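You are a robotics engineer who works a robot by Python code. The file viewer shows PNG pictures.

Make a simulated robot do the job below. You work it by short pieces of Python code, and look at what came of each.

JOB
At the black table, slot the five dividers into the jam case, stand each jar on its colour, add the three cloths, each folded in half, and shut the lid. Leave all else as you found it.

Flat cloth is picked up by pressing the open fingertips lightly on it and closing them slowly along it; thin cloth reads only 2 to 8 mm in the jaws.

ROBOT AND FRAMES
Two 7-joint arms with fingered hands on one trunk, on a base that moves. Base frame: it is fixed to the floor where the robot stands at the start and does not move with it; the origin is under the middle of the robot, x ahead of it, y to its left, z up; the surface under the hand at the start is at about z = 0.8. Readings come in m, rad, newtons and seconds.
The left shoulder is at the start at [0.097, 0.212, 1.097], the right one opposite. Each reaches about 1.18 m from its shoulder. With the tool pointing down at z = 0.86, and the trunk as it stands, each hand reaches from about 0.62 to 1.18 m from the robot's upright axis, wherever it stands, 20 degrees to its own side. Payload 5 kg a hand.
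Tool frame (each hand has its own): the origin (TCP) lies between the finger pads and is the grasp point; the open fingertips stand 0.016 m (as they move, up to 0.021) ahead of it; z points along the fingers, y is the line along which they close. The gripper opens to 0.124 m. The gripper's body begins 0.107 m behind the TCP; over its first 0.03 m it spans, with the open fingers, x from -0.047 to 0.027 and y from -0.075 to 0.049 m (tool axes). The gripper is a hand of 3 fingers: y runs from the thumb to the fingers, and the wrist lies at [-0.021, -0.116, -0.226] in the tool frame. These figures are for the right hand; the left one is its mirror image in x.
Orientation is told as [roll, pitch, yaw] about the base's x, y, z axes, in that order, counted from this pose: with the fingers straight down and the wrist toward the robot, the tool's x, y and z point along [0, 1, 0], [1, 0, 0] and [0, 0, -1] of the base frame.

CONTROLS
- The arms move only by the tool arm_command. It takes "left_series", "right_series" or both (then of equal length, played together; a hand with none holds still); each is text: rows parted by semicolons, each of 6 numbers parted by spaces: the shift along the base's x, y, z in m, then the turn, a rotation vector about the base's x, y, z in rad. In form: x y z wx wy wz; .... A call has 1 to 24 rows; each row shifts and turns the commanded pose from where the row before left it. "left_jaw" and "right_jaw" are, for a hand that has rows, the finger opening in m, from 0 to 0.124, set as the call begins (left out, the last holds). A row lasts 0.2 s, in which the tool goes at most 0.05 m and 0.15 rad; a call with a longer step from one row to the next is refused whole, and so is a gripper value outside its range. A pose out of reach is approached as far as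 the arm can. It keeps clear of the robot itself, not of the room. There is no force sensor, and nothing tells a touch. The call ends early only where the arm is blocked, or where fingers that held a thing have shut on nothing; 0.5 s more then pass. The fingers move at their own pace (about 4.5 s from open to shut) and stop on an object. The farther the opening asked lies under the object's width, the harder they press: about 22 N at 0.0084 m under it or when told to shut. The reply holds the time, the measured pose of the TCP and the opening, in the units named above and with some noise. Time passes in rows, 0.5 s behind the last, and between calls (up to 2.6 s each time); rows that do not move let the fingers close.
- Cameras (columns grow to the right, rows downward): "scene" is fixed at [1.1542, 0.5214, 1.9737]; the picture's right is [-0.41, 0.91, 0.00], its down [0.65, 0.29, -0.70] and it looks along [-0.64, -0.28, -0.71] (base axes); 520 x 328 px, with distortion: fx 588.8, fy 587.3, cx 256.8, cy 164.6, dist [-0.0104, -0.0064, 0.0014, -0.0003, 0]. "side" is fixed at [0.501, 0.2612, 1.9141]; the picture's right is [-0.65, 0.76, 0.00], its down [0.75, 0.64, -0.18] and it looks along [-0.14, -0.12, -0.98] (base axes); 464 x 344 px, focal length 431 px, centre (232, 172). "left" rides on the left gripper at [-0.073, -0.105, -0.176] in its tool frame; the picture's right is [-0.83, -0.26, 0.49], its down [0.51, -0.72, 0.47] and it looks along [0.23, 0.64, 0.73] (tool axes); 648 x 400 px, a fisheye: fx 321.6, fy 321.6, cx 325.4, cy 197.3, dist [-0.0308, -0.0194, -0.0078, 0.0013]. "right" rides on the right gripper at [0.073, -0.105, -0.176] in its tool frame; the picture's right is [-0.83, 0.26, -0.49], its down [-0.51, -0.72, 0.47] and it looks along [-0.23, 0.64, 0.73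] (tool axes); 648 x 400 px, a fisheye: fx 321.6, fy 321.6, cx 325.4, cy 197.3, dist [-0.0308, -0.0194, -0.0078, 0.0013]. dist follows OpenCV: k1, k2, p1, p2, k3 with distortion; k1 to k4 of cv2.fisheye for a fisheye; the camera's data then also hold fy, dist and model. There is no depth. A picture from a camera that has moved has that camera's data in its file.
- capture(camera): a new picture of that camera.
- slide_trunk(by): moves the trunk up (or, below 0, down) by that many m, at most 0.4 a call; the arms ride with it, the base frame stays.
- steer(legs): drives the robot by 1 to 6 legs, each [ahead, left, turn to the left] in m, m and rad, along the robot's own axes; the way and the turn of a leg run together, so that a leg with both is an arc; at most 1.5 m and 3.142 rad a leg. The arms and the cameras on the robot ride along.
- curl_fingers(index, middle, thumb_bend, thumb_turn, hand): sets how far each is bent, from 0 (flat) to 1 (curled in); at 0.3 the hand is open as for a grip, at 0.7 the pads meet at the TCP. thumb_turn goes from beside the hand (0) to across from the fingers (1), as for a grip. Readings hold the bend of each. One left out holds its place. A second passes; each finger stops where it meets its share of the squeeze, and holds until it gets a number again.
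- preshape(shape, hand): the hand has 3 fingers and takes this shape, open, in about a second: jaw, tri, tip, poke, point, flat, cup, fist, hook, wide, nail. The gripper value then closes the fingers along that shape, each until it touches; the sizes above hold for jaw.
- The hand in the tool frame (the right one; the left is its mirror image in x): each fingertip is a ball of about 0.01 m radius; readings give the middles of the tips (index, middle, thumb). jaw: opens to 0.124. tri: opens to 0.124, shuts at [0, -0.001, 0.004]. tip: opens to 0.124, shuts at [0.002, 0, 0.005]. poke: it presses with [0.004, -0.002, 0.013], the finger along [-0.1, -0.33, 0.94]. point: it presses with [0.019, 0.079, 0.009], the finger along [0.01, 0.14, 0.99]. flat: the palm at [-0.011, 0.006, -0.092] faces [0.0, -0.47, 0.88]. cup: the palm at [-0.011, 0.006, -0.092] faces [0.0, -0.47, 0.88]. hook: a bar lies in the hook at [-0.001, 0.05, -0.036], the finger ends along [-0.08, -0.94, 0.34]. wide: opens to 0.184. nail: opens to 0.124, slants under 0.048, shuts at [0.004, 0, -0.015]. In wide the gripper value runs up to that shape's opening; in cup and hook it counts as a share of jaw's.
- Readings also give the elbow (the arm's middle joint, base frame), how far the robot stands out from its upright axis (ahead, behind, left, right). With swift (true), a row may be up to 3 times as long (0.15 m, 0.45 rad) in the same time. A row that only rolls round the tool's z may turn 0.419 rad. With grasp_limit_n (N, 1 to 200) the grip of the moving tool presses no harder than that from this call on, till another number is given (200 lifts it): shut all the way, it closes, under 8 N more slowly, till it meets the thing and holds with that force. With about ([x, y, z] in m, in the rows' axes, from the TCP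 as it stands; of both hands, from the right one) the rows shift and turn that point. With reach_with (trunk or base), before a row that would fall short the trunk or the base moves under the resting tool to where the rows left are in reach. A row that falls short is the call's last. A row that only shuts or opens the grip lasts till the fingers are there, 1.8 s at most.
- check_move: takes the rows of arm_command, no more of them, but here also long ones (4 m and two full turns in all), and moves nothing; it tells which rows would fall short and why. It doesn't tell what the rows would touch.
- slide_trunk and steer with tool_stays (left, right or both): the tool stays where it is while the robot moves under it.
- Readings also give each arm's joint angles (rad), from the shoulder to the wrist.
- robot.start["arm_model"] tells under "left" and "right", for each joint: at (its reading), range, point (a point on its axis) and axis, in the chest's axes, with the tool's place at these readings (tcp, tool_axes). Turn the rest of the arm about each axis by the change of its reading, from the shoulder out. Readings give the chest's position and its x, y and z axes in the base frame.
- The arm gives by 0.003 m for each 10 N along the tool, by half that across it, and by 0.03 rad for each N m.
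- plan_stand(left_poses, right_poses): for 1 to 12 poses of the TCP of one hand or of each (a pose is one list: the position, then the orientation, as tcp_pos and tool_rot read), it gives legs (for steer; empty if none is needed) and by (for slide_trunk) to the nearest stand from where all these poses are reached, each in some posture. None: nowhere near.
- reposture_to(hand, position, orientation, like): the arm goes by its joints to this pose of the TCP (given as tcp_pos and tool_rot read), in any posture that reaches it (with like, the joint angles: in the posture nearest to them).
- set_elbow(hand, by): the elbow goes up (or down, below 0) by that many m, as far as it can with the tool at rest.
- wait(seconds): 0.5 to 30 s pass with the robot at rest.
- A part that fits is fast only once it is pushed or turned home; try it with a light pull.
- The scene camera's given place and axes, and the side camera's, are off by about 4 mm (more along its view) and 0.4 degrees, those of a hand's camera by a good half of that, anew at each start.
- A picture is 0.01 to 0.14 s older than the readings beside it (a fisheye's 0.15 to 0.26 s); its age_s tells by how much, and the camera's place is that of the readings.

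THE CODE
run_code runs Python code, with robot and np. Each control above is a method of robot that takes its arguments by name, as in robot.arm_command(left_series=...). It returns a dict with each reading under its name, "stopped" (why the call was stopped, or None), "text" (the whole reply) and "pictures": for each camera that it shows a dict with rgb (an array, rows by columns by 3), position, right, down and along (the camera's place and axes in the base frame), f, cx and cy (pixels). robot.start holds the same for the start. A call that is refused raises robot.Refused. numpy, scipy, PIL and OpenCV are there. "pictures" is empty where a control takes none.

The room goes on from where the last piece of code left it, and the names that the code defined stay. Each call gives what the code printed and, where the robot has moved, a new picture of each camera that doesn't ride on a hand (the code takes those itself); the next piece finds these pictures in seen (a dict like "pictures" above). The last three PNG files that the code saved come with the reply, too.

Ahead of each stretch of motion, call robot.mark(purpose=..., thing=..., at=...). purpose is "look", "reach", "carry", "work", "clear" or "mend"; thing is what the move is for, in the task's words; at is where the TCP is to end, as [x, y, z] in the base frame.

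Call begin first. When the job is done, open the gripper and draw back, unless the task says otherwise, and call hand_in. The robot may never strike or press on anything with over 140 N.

Request:
begin()

```text
The code runs in /workdir/runs/start0.
clock: 0.0
left_tcp_pos: [0.4102, 0.512, 1.1286]
left_tool_rot: [0.003, -0.002, 0.002]
left_finger_gap: 0.1236
left_shape: jaw
left_bend: [0.3, 0.3, 0.3, 0.97]
left_fingertips: [[-0.0091, 0.071, 0.0038], [0.0161, 0.0718, 0.0054], [0.0003, -0.0717, 0.0021]]
left_joint angles: [-0.37, 1.288, 1.843, 2.267, 1.716, -1.717, 0.426]
left_elbow: [0.008, 0.6811, 1.0499]
right_tcp_pos: [0.6973, -0.0001, 1.094]
right_tool_rot: [0.002, 0.004, -0.009]
right_finger_gap: 0.1236
right_shape: jaw
right_bend: [0.3, 0.3, 0.3, 0.97]
right_fingertips: [[0.0087, 0.0715, 0.0037], [-0.0156, 0.0712, 0.0053], [-0.0002, -0.0714, 0.0024]]
right_joint angles: [2.452, 0.576, -1.372, 1.976, 1.269, -1.684, 1.36]
right_elbow: [0.501, -0.443, 1.2122]
trunk travel left (down, up): [-0.286, 0.277]
robot x, y, heading: [0.0006, -0.0071, 0.002]
stands out: [0.79, 0.3, 0.76, 0.52]
chest position: [0.0805, 0.0, 1.1091]
chest axes: [[0.813, -0.0001, -0.5823], [0.0001, 1.0, 0.0], [0.5823, -0.0001, 0.813]]
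at 0 s; pictures: scene, side
```

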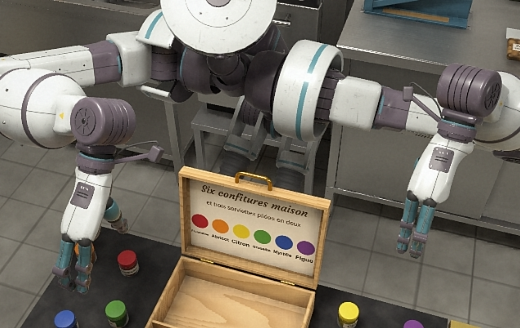

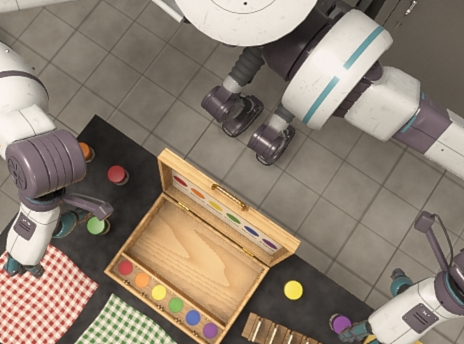

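```python
from PIL import Image
import cv2, json
print({k:(v if k!='pictures' else list(v.keys())) for k,v in robot.start.items() if k not in('text',)})
P={}
for c in ['scene','side','left','right']:
    r=robot.capture(camera=c)
    P[c]=r['pictures'][c]
    print(c,{k:v for k,v in P[c].items() if k!='rgb'})
def up(p,s,name,box=None):
    im=Image.fromarray(p['rgb'])
    if box: im=im.crop(box)
    im=im.resize((int(im.width*s),int(im.height*s)),Image.LANCZOS); im.save(name)
up(P['side'],3,'side.png'); up(P['left'],2,'left.png'); up(P['right'],2,'right.png')
```

```text
{'stopped': None, 'clock': 0.0, 'left_tcp_pos': [0.4102, 0.512, 1.1286], 'left_tool_rot': [0.003, -0.002, 0.002], 'left_finger_gap': 0.1236, 'left_shape': 'jaw', 'left_bend': [0.3, 0.3, 0.3, 0.97], 'left_fingertips': [[-0.0091, 0.071, 0.0038], [0.0161, 0.0718, 0.0054], [0.0003, -0.0717, 0.0021]], 'left_joint angles': [-0.37, 1.288, 1.843, 2.267, 1.716, -1.717, 0.426], 'left_elbow': [0.008, 0.6811, 1.0499], 'right_tcp_pos': [0.6973, -0.0001, 1.094], 'right_tool_rot': [0.002, 0.004, -0.009], 'right_finger_gap': 0.1236, 'right_shape': 'jaw', 'right_bend': [0.3, 0.3, 0.3, 0.97], 'right_fingertips': [[0.0087, 0.0715, 0.0037], [-0.0156, 0.0712, 0.0053], [-0.0002, -0.0714, 0.0024]], 'right_joint angles': [2.452, 0.576, -1.372, 1.976, 1.269, -1.684, 1.36], 'right_elbow': [0.501, -0.443, 1.2122], 'trunk travel left (down, up)': [-0.286, 0.277], 'robot x, y, heading': [0.0006, -0.0071, 0.002], 'stands out': [0.79, 0.3, 0.76, 0.52], 'chest position': [0.0805, 0.0, 1.1091], 'chest axes': [[0.813, -0.0001, -0.5823], [0.0001, 1.0, 0.0], [0.5823, -0.0001, 0.813]], 'pictures': ['scene', 'right', 'left', 'side'], 'arm_model': {'left': {'at': [-0.37001, 1.2877, 1.84307, 2.26771, 1.71566, -1.71828, 0.42621], 'range': [[-1.15192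, 2.96706], [-0.40143, 2.56563], [-2.56563, 2.56563], [0.03491, 2.51327], [-2.86234, 2.86234], [-2.00713, 2.00713], [-3.00197, 3.00197]], 'point': [[0.02, 0.1279, 0.0], [0.02, 0.2117, 0.0], [0.0055, 0.3495, -0.0374], [-0.0253, 0.6807, -0.0901], [-0.0079, 0.6555, 0.0524], [0.0308, 0.5323, 0.3235], [0.0833, 0.5326, 0.3072]], 'axis': [[0.0, -1.0, 0.0], [0.9323, 0.0, -0.3617], [0.101, -0.9602, 0.2604], [0.9914, 0.0751, -0.1076], [-0.1291, 0.41, -0.9029], [-0.1197, -0.9103, -0.3963], [-0.9547, -0.0039, 0.2974]], 'slides': [False, False, False, False, False, False, False], 'tcp': [0.2565, 0.512, 0.2079], 'tool_axes': [[-0.0036, 1.0, 0.0017], [0.8121, 0.0019, 0.5835], [0.5835, 0.0035, -0.8121]]}, 'right': {'at': [2.45289, 0.57613, -1.372, 1.97659, 1.26973, -1.68407, 1.35961], 'range': [[-1.15192, 2.96706], [-0.40143, 2.56563], [-2.56563, 2.56563], [0.03491, 2.51327], [-2.86234, 2.86234], [-2.00713, 2.00713], [-3.00197, 3.00197]], 'point': [[0.02, -0.128, 0.0], [0.02, -0.2117, 0.0], [0.0965, -0.2899, 0.0929], [0.2816, -0.4428, 0.3291], [0.2964, -0.312, 0.3918], [0.2848, -0.0206, 0.4634], [0.3373, -0.0209, 0.4468]], 'axis': [[0.0, -1.0, 0.0], [0.7721, 0.0, -0.6355], [0.5329, -0.5448, 0.6475], [-0.8253, -0.1656, 0.5399], [-0.0386, 0.9703, 0.2386], [0.2933, -0.2173, 0.931], [0.9535, -0.0045, -0.3014]], 'slides': [False, False, False, False, False, False, False], 'tcp': [0.5101, -0.0001, 0.347], 'tool_axes': [[0.0066, 1.0, 0.0061], [0.8145, -0.0089, 0.5801], [0.5801, 0.0011, -0.8145]]}}}
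scene {'position': array([1.1542, 0.5214, 1.9737]), 'right': array([-0.4061,  0.9138,  0.    ]), 'down': array([ 0.6517,  0.2896, -0.701 ]), 'along': array([-0.6406, -0.2847, -0.7132]), 'f': 588.8, 'cx': 256.8, 'cy': 164.6, 'fy': 587.3, 'dist': array([-0.0104, -0.0064,  0.0014, -0.0003,  0.    ]), 'model': 'radial', 'age_s': 0.029}
side {'position': array([0.501 , 0.2612, 1.9141]), 'right': array([-0.6512,  0.7589,  0.    ]), 'down': array([ 0.7461,  0.6402, -0.1827]), 'along': array([-0.1387, -0.119 , -0.9832]), 'f': 431.2, 'cx': 232.0, 'cy': 172.0, 'age_s': 0.037}
left {'position': array([0.305 , 0.437 , 1.3036]), 'right': array([-0.261 , -0.8286, -0.4953]), 'down': array([-0.7215,  0.5083, -0.4702]), 'along': array([ 0.6414,  0.2346, -0.7305]), 'f': 321.6, 'cx': 325.4, 'cy': 197.3, 'fy': 321.6, 'dist': array([-0.0308, -0.0194, -0.0078,  0.0013]), 'model': 'fisheye', 'age_s': 0.175}
right {'position': array([0.5938, 0.0728, 1.2703]), 'right': array([ 0.2548, -0.8333,  0.4907]), 'down': array([-0.7285, -0.499 , -0.4693]), 'along': array([ 0.6359, -0.2379, -0.7342]), 'f': 321.6, 'cx': 325.4, 'cy': 197.3, 'fy': 321.6, 'dist': array([-0.0308, -0.0194, -0.0078,  0.0013]), 'model': 'fisheye', 'age_s': 0.21}
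at 0 s; pictures: side.png, left.png, right.png
```

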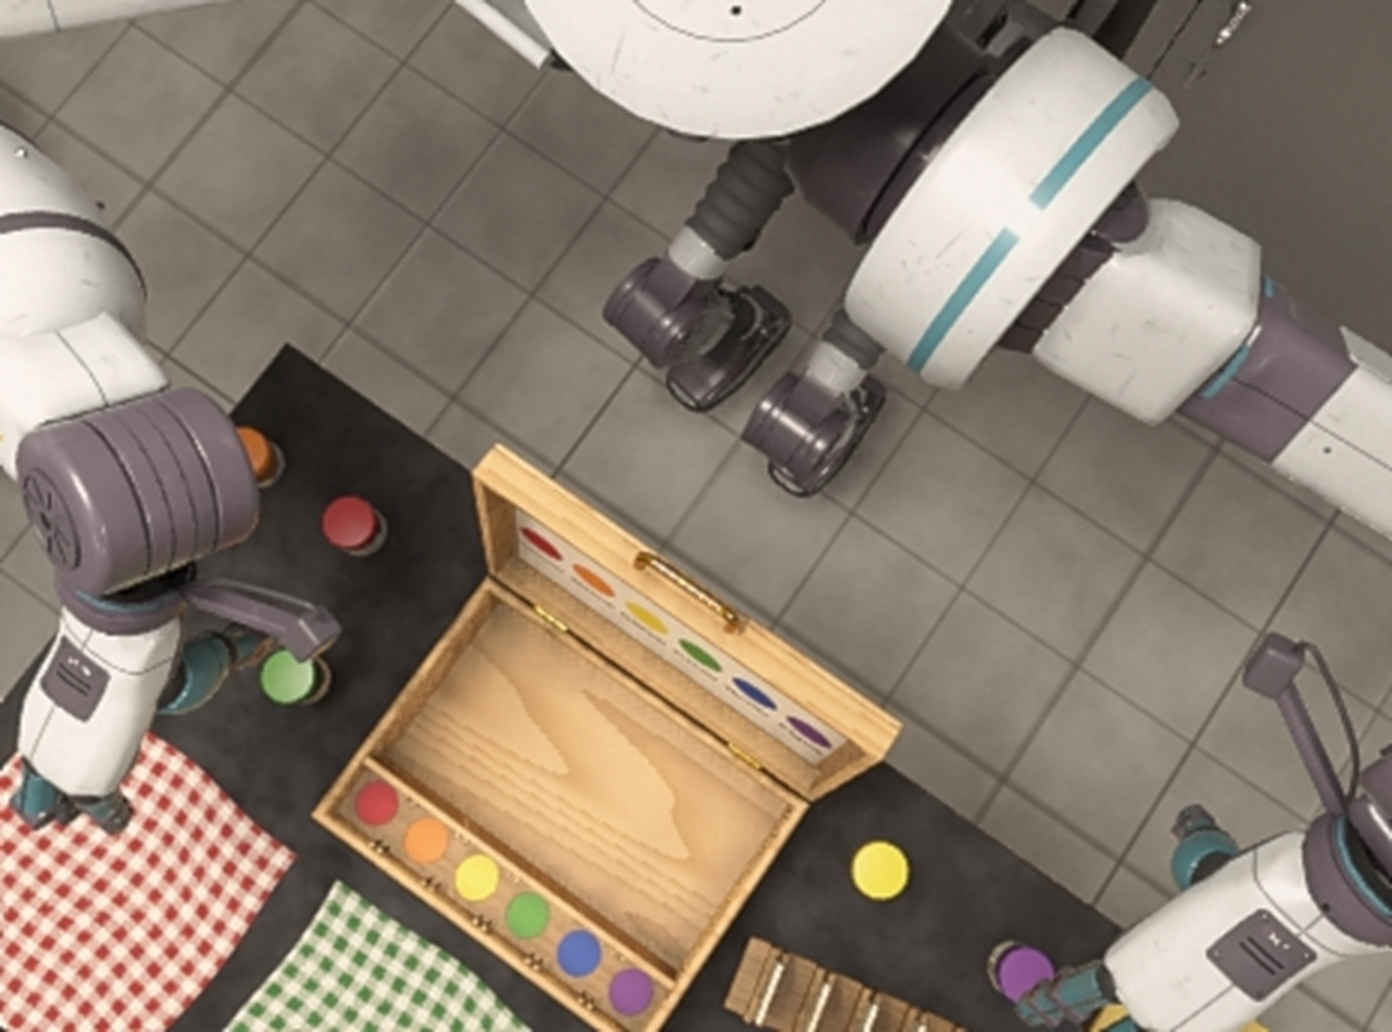

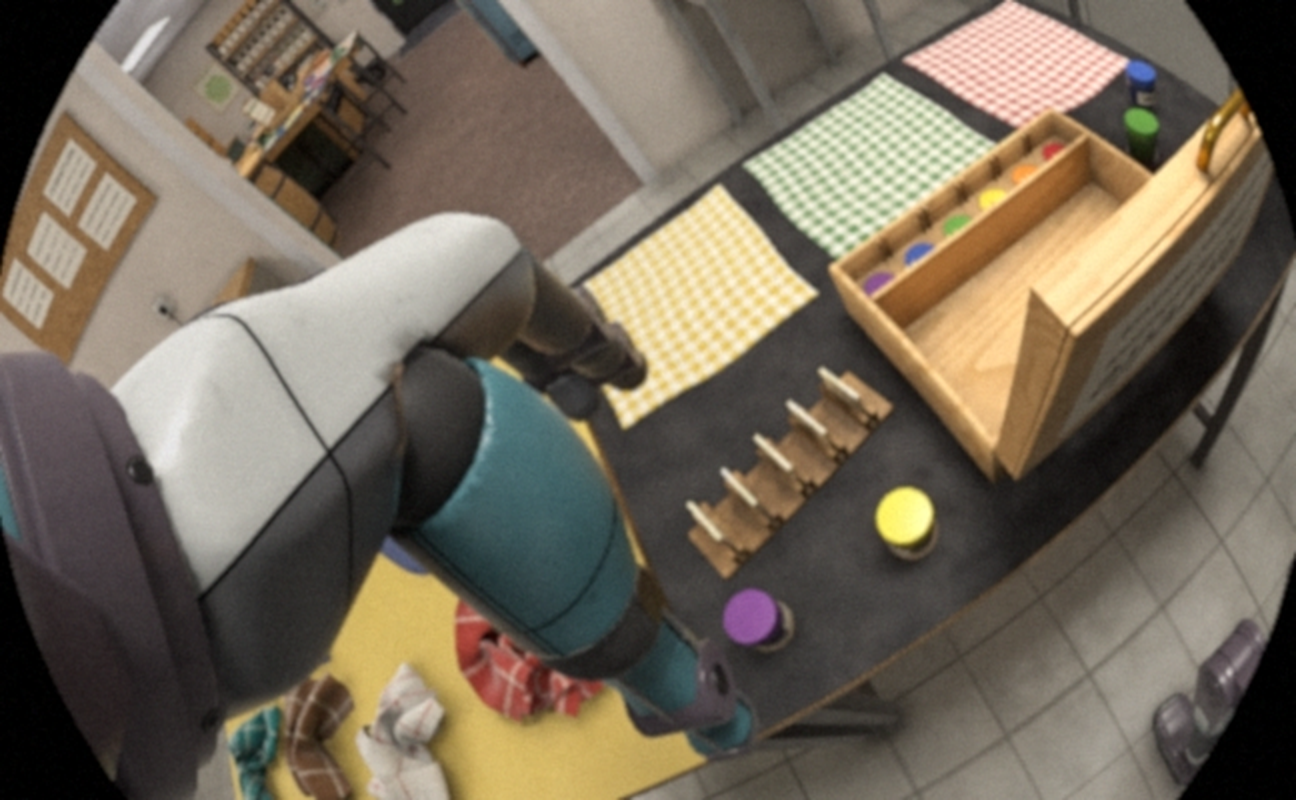

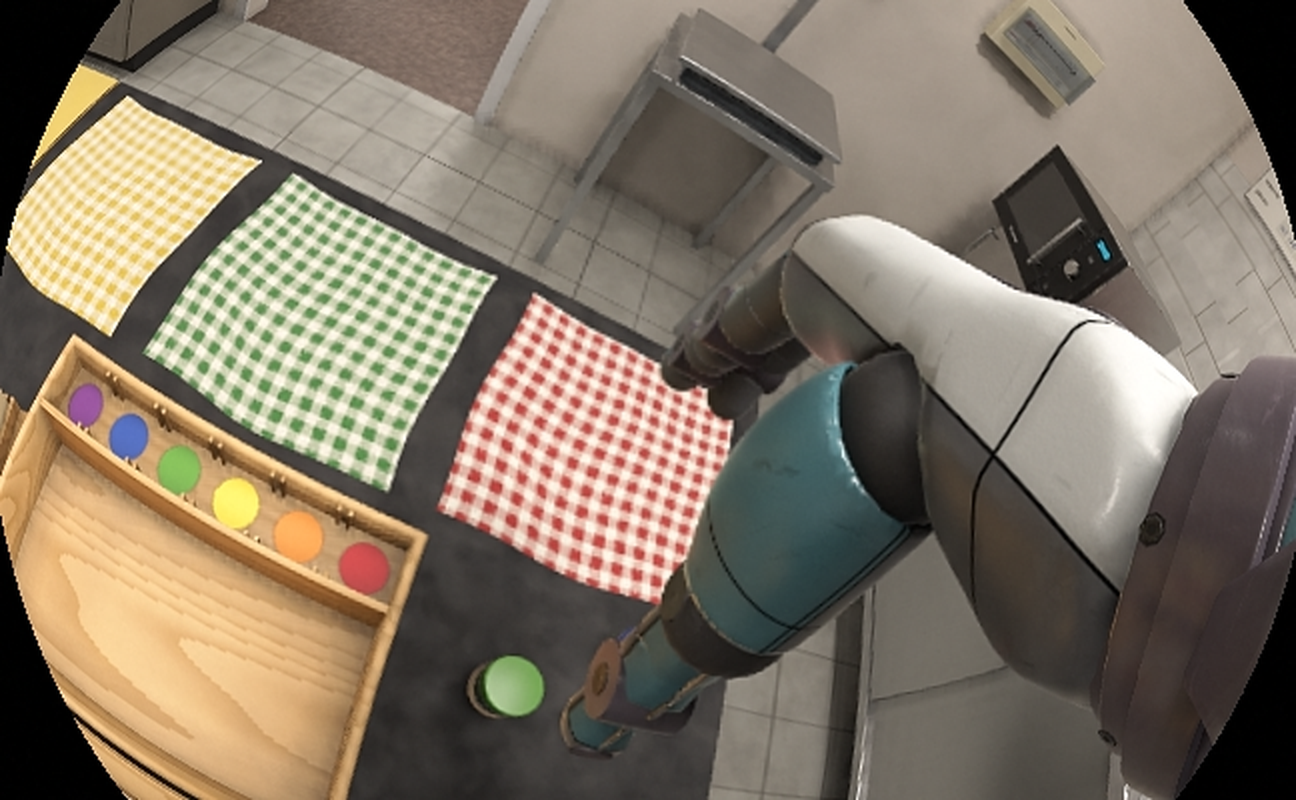

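```python
lib = r'''
import numpy as np, cv2
from PIL import Image, ImageDraw
from scipy.spatial.transform import Rotation as Rot
def camR(p): 
    R=np.array([p['right'],p['down'],p['along']],float)
    u,s,vt=np.linalg.svd(R); return u@vt
def proj(p,X):
    X=np.asarray(X,float); sh=X.shape[:-1]
    Y=(X.reshape(-1,3)-np.array(p['position']))@camR(p).T
    fx=p['f']; fy=p.get('fy',fx); m=p.get('model')
    if m=='fisheye':
        r=np.hypot(Y[:,0],Y[:,1])+1e-12; th=np.arctan2(r,Y[:,2]); k=p['dist']
        td=th*(1+k[0]*th**2+k[1]*th**4+k[2]*th**6+k[3]*th**8)
        x=Y[:,0]/r*td; y=Y[:,1]/r*td
        bad=th>1.35; x[bad]=1e3
    else:
        x=Y[:,0]/Y[:,2]; y=Y[:,1]/Y[:,2]
        if m=='radial':
            k1,k2,p1,p2,k3=p['dist']; r2=x*x+y*y; g=1+k1*r2+k2*r2**2+k3*r2**3
            x,y=x*g+2*p1*x*y+p2*(r2+2*x*x), y*g+p1*(r2+2*y*y)+2*p2*x*y
    return np.stack([fx*x+p['cx'],fy*y+p['cy']],-1).reshape(sh+(2,))
def ray(p,uv):
    fx=p['f']; fy=p.get('fy',fx); m=p.get('model')
    x=(uv[0]-p['cx'])/fx; y=(uv[1]-p['cy'])/fy
    if m=='fisheye':
        td=np.hypot(x,y)+1e-12; k=p['dist']; th=td
        for i in range(30): th=th+(td-th*(1+k[0]*th**2+k[1]*th**4+k[2]*th**6+k[3]*th**8))
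        d=np.array([x/td*np.sin(th),y/td*np.sin(th),np.cos(th)])
    else:
        if m=='radial':
            K=np.array([[fx,0,p['cx']],[0,fy,p['cy']],[0,0,1]])
            x,y=cv2.undistortPoints(np.array([[uv]],float),K,np.array(p['dist'],float))[0,0]
        d=np.array([x,y,1.]); d/=np.linalg.norm(d)
    return camR(p).T@d
def onz(p,uv,z):
    d=ray(p,uv); o=np.array(p['position']); return o+d*(z-o[2])/d[2]
def tri(obs):
    A=np.zeros((3,3)); b=np.zeros(3)
    for p,uv in obs:
        d=ray(p,uv); M=np.eye(3)-np.outer(d,d); A+=M; b+=M@np.array(p['position'])
    X=np.linalg.solve(A,b)
    return X,[np.round(proj(p,X)-np.array(uv),1) for p,uv in obs]
def ortho(p,z,x0,x1,y0,y1,res,name=None,grid=0.05):
    # up = +x, left = +y
    xs=np.arange(x1,x0,-res); ys=np.arange(y1,y0,-res)
    X,Y=np.meshgrid(xs,ys,indexing='ij')
    uv=proj(p,np.stack([X,Y,np.full_like(X,z)],-1)).astype(np.float32)
    im=cv2.remap(p['rgb'],uv[...,0],uv[...,1],cv2.INTER_CUBIC)
    if name:
        I=Image.fromarray(im); d=ImageDraw.Draw(I,'RGBA')
        if grid:
            for gx in np.arange(np.ceil(x0/grid),np.floor(x1/grid)+1)*grid:
                r=(x1-gx)/res; d.line([(0,r),(I.width,r)],fill=(0,255,255,70)); d.text((2,r),'%.2f'%gx,fill=(0,255,255,255))
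            for gy in np.arange(np.ceil(y0/grid),np.floor(y1/grid)+1)*grid:
                c=(y1-gy)/res; d.line([(c,0),(c,I.height)],fill=(0,255,255,70)); d.text((c+2,2),'%.2f'%gy,fill=(0,255,255,255))
        I.save(name)
    return im
def up(p,s,name,box=None,pts=None,ticks=True):
    im=Image.fromarray(p['rgb'])
    if box is None: box=(0,0,im.width,im.height)
    im=im.crop(box)
    im=im.resize((int(im.width*s),int(im.height*s)),Image.BICUBIC)
    d=ImageDraw.Draw(im,'RGBA')
    if ticks:
        st=10 if s>=4 else 50
        for u in range((box[0]//st+1)*st,box[2],st):
            c=(u+.5-box[0])*s; d.line([(c,0),(c,8)],fill=(0,255,255,255)); d.text((c+2,8),str(u),fill=(0,255,255,255))
        for v in range((box[1]//st+1)*st,box[3],st):
            c=(v+.5-box[1])*s; d.line([(0,c),(8,c)],fill=(0,255,255,255)); d.text((9,c),str(v),fill=(0,255,255,255))
    if pts is not None:
        for X in pts:
            u,v=proj(p,np.array(X)); u=(u+.5-box[0])*s; v=(v+.5-box[1])*s
            d.line([(u-4,v),(u+4,v)],fill=(255,0,255,255)); d.line([(u,v-4),(u,v+4)],fill=(255,0,255,255))
    im.save(name)
'''
open('lib.py','w').write(lib); exec(lib)
P0=dict(P)
ortho(P['side'],0.8,0.3,1.15,-0.3,0.85,0.001,'o_side.png')
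ortho(P['left'],0.8,0.3,1.15,-0.3,0.85,0.001,'o_left.png')
ortho(P['right'],0.8,0.3,1.15,-0.3,0.85,0.001,'o_right.png')
```

```text
at 0 s; pictures: o_side.png, o_left.png, o_right.png
```

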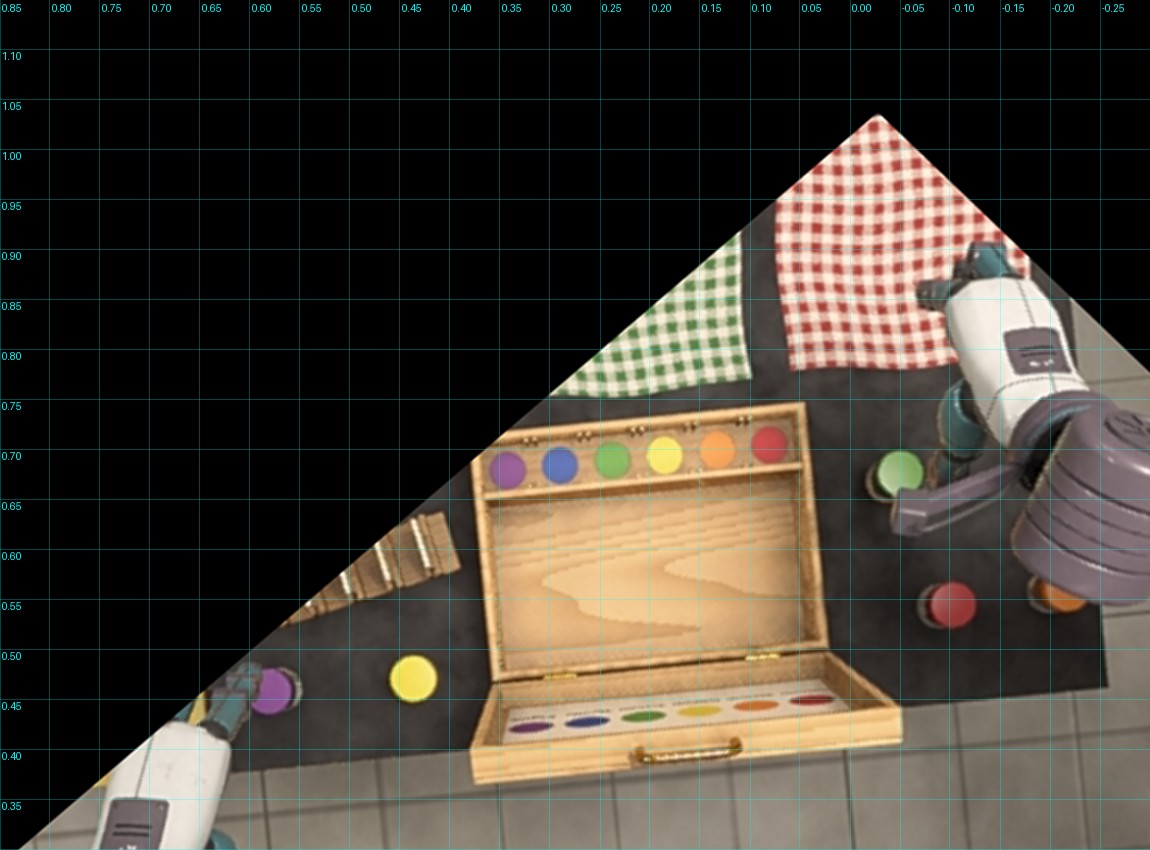

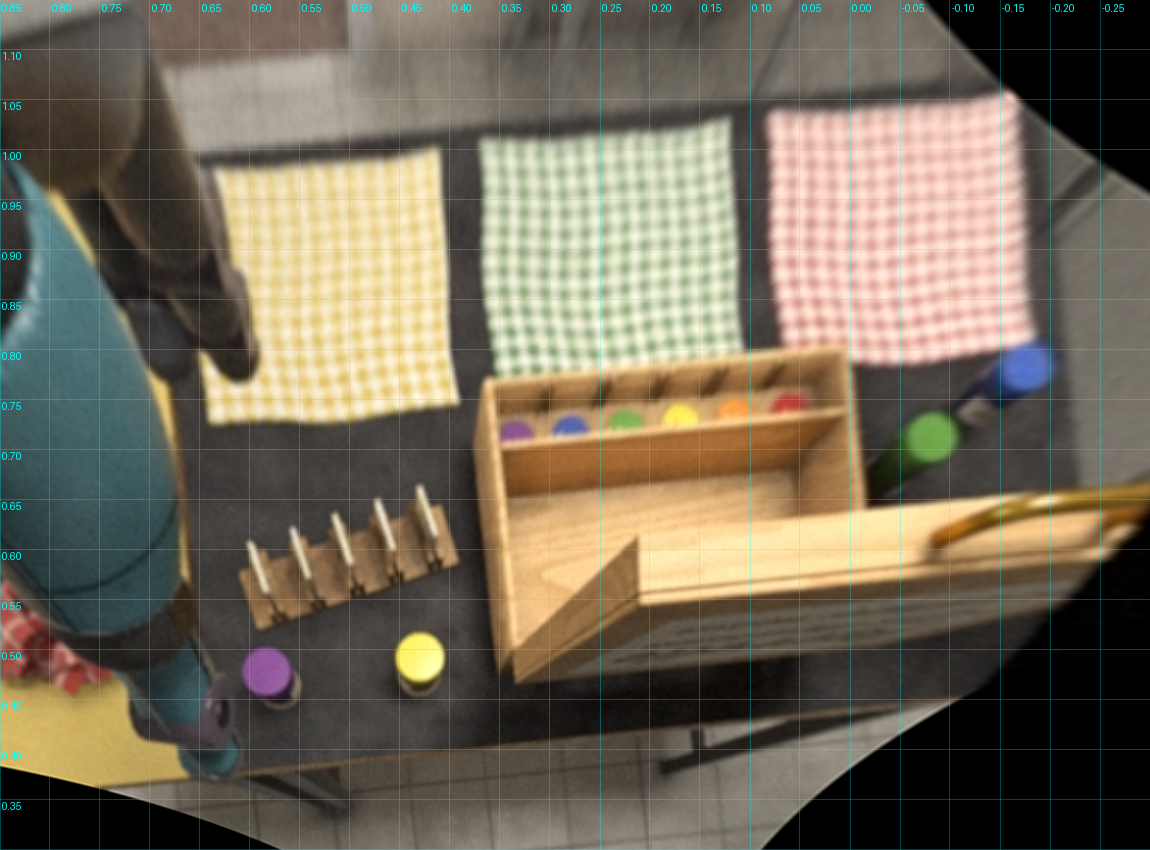

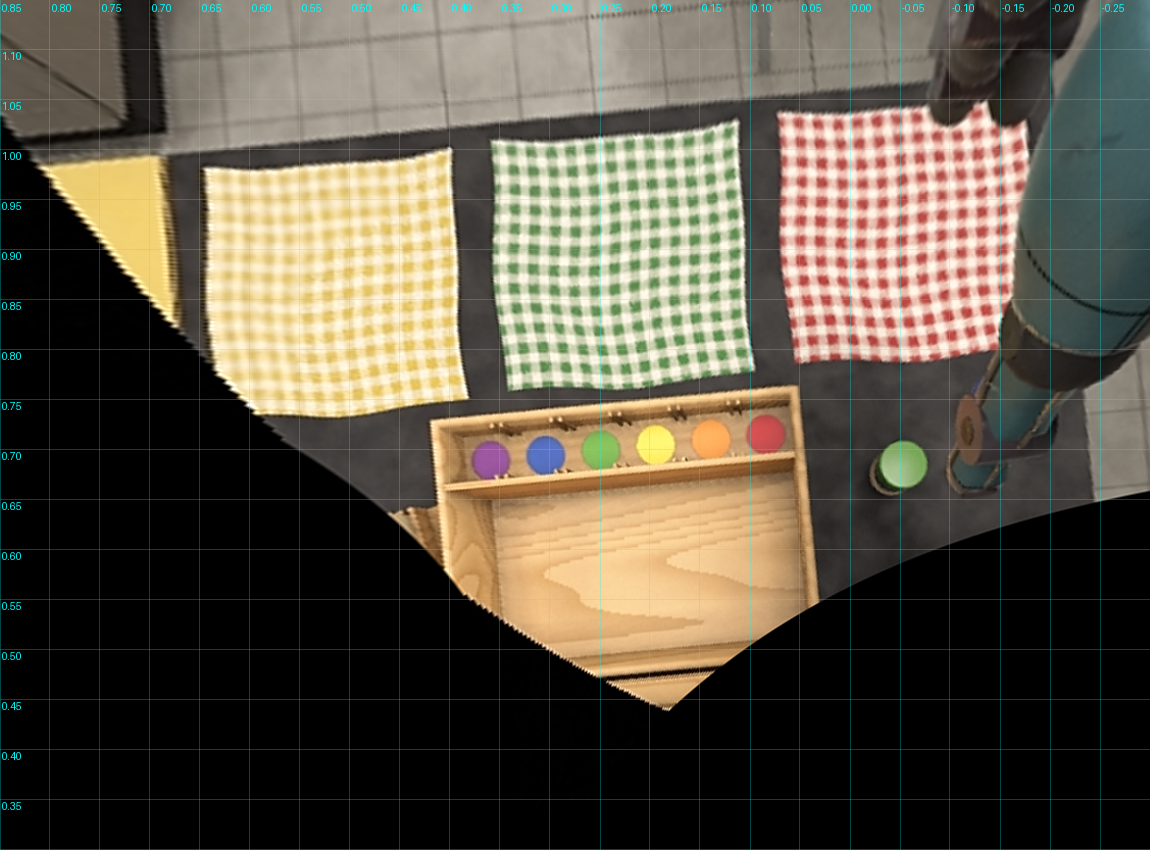

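```python
up(P['scene'],6,'a.png',(130,150,360,328)); up(P['side'],6,'b.png',(90,140,320,344)); up(P['right'],6,'c.png',(0,150,240,400))
```

```text
at 0 s; pictures: a.png, b.png, c.png
```

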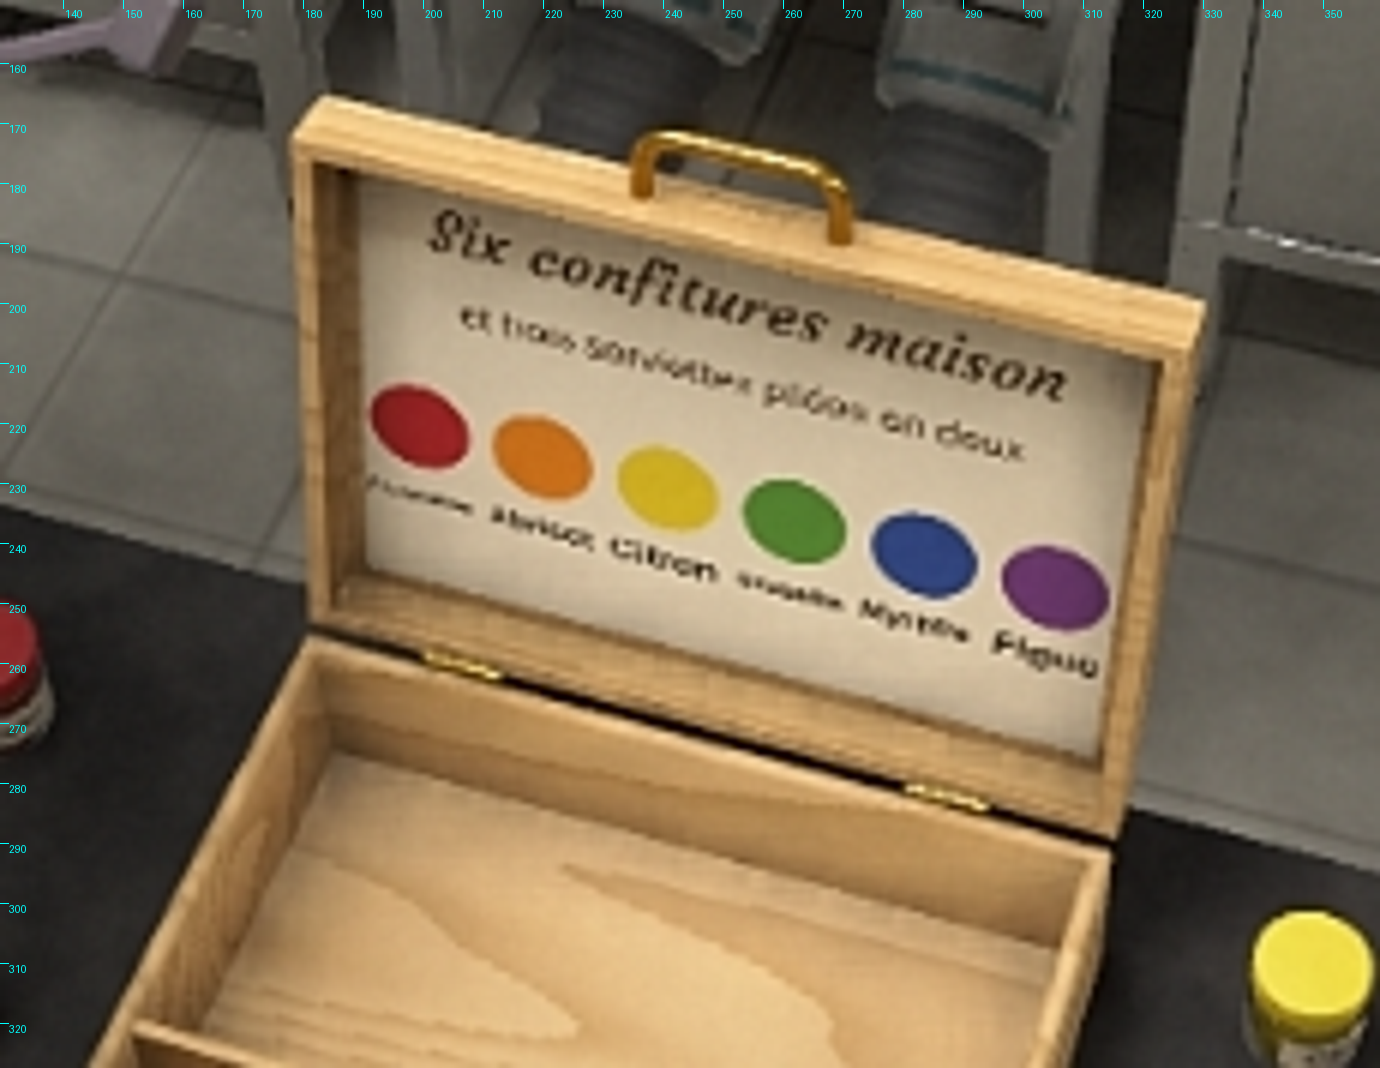

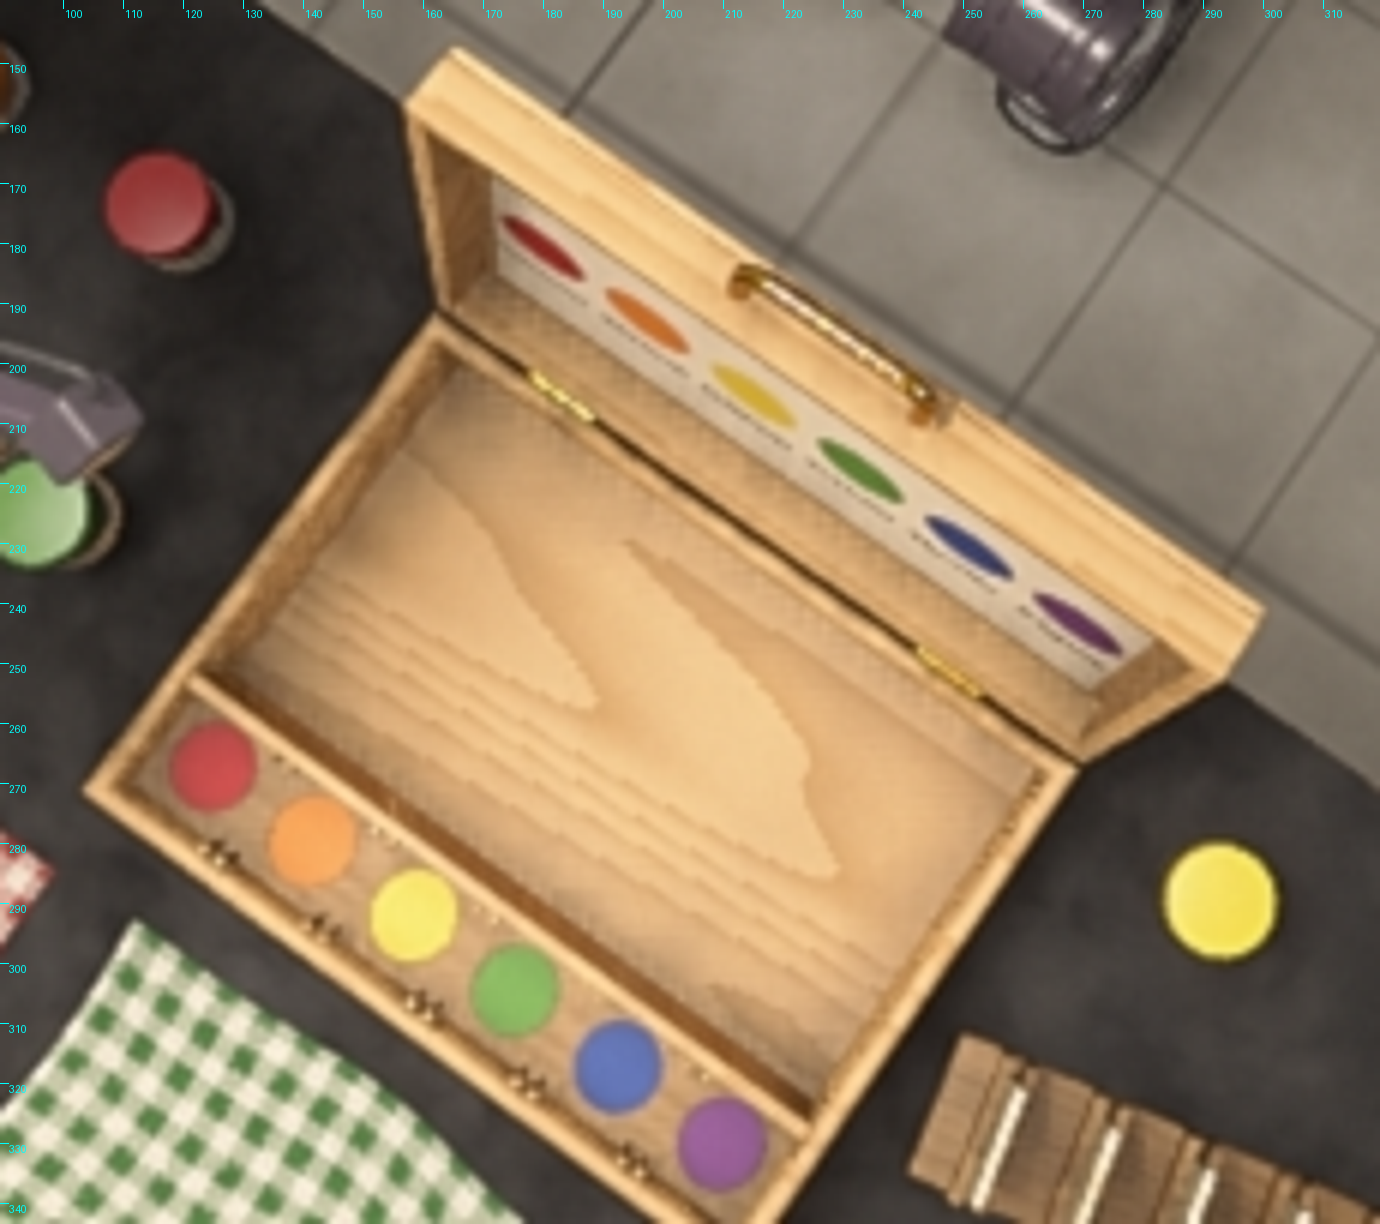

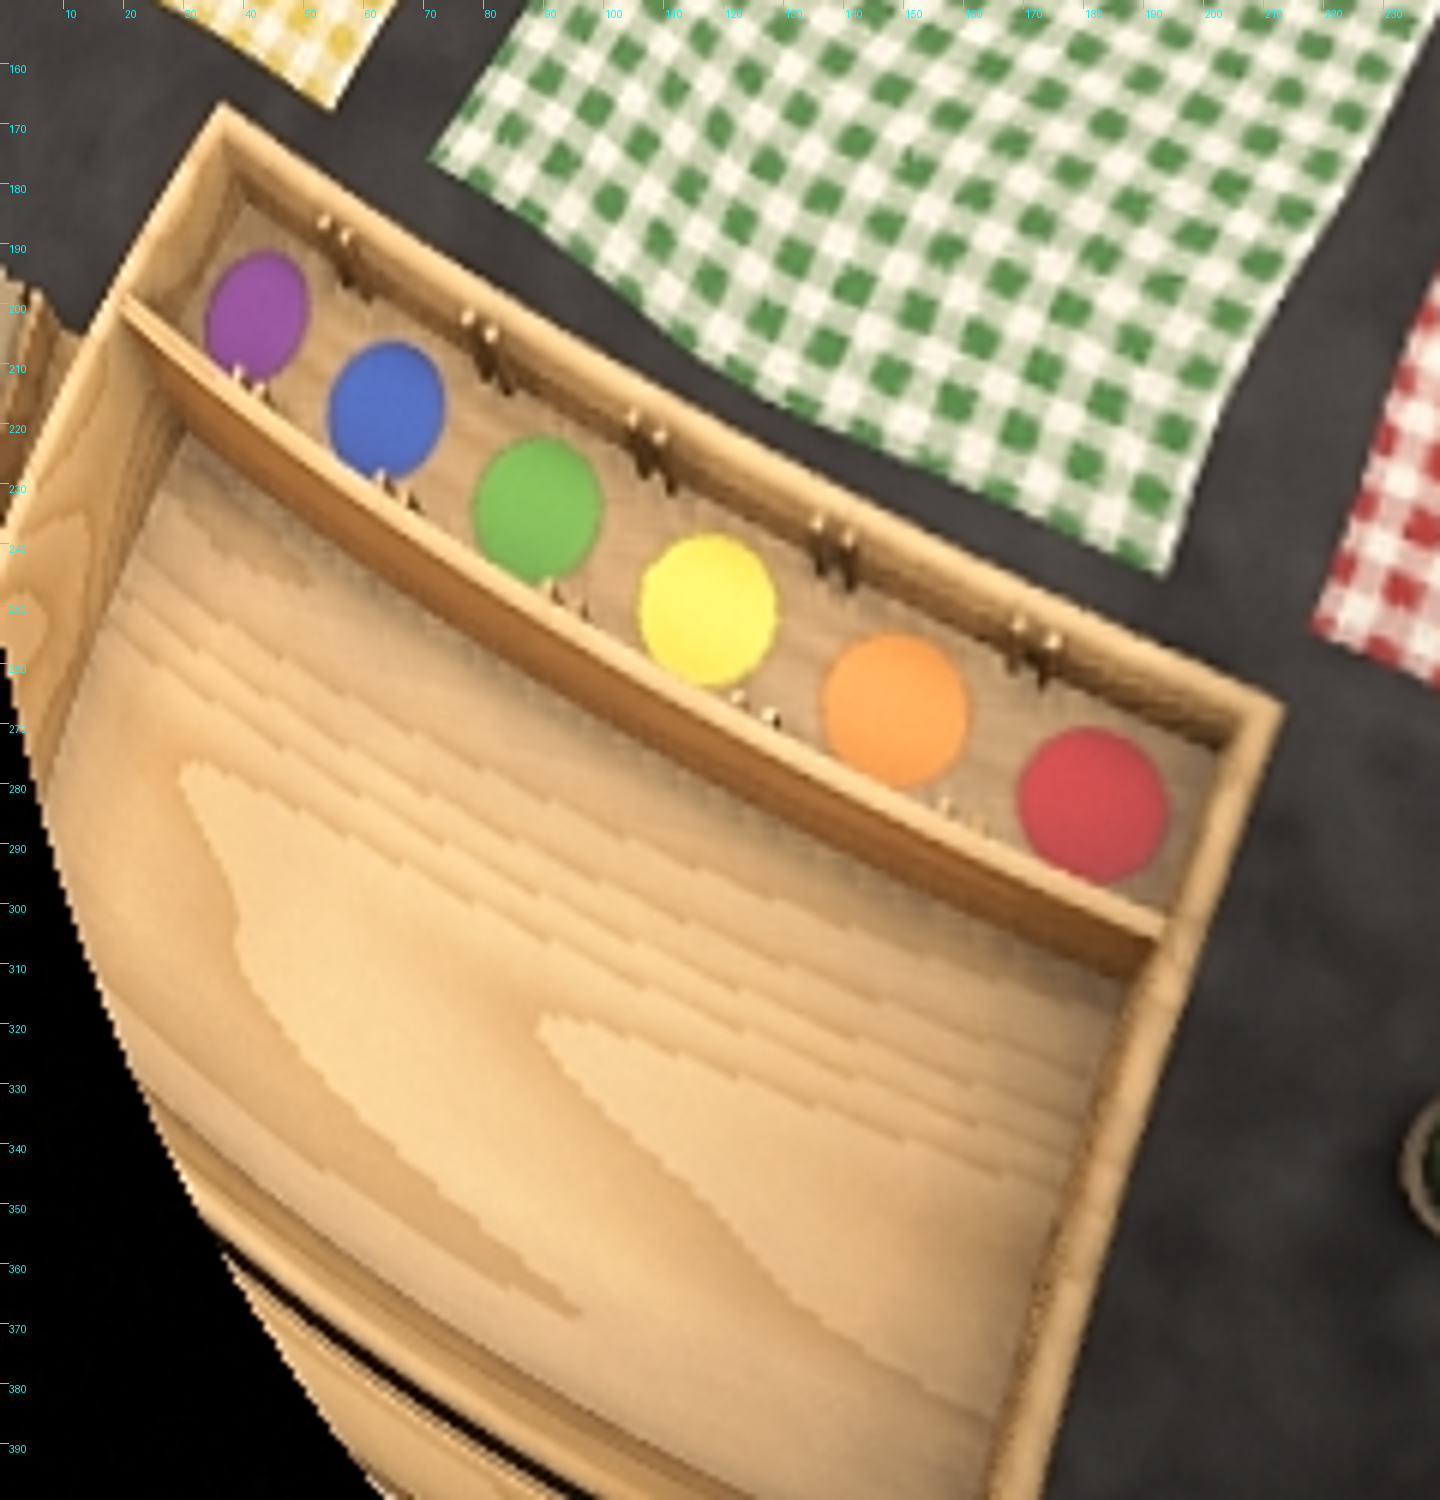

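```python
up(P['left'],6,'a.png',(400,30,648,250)); up(P['left'],8,'b.png',(330,170,490,335)); up(P['scene'],3,'c.png')
```

```text
at 0 s; pictures: a.png, b.png, c.png
```

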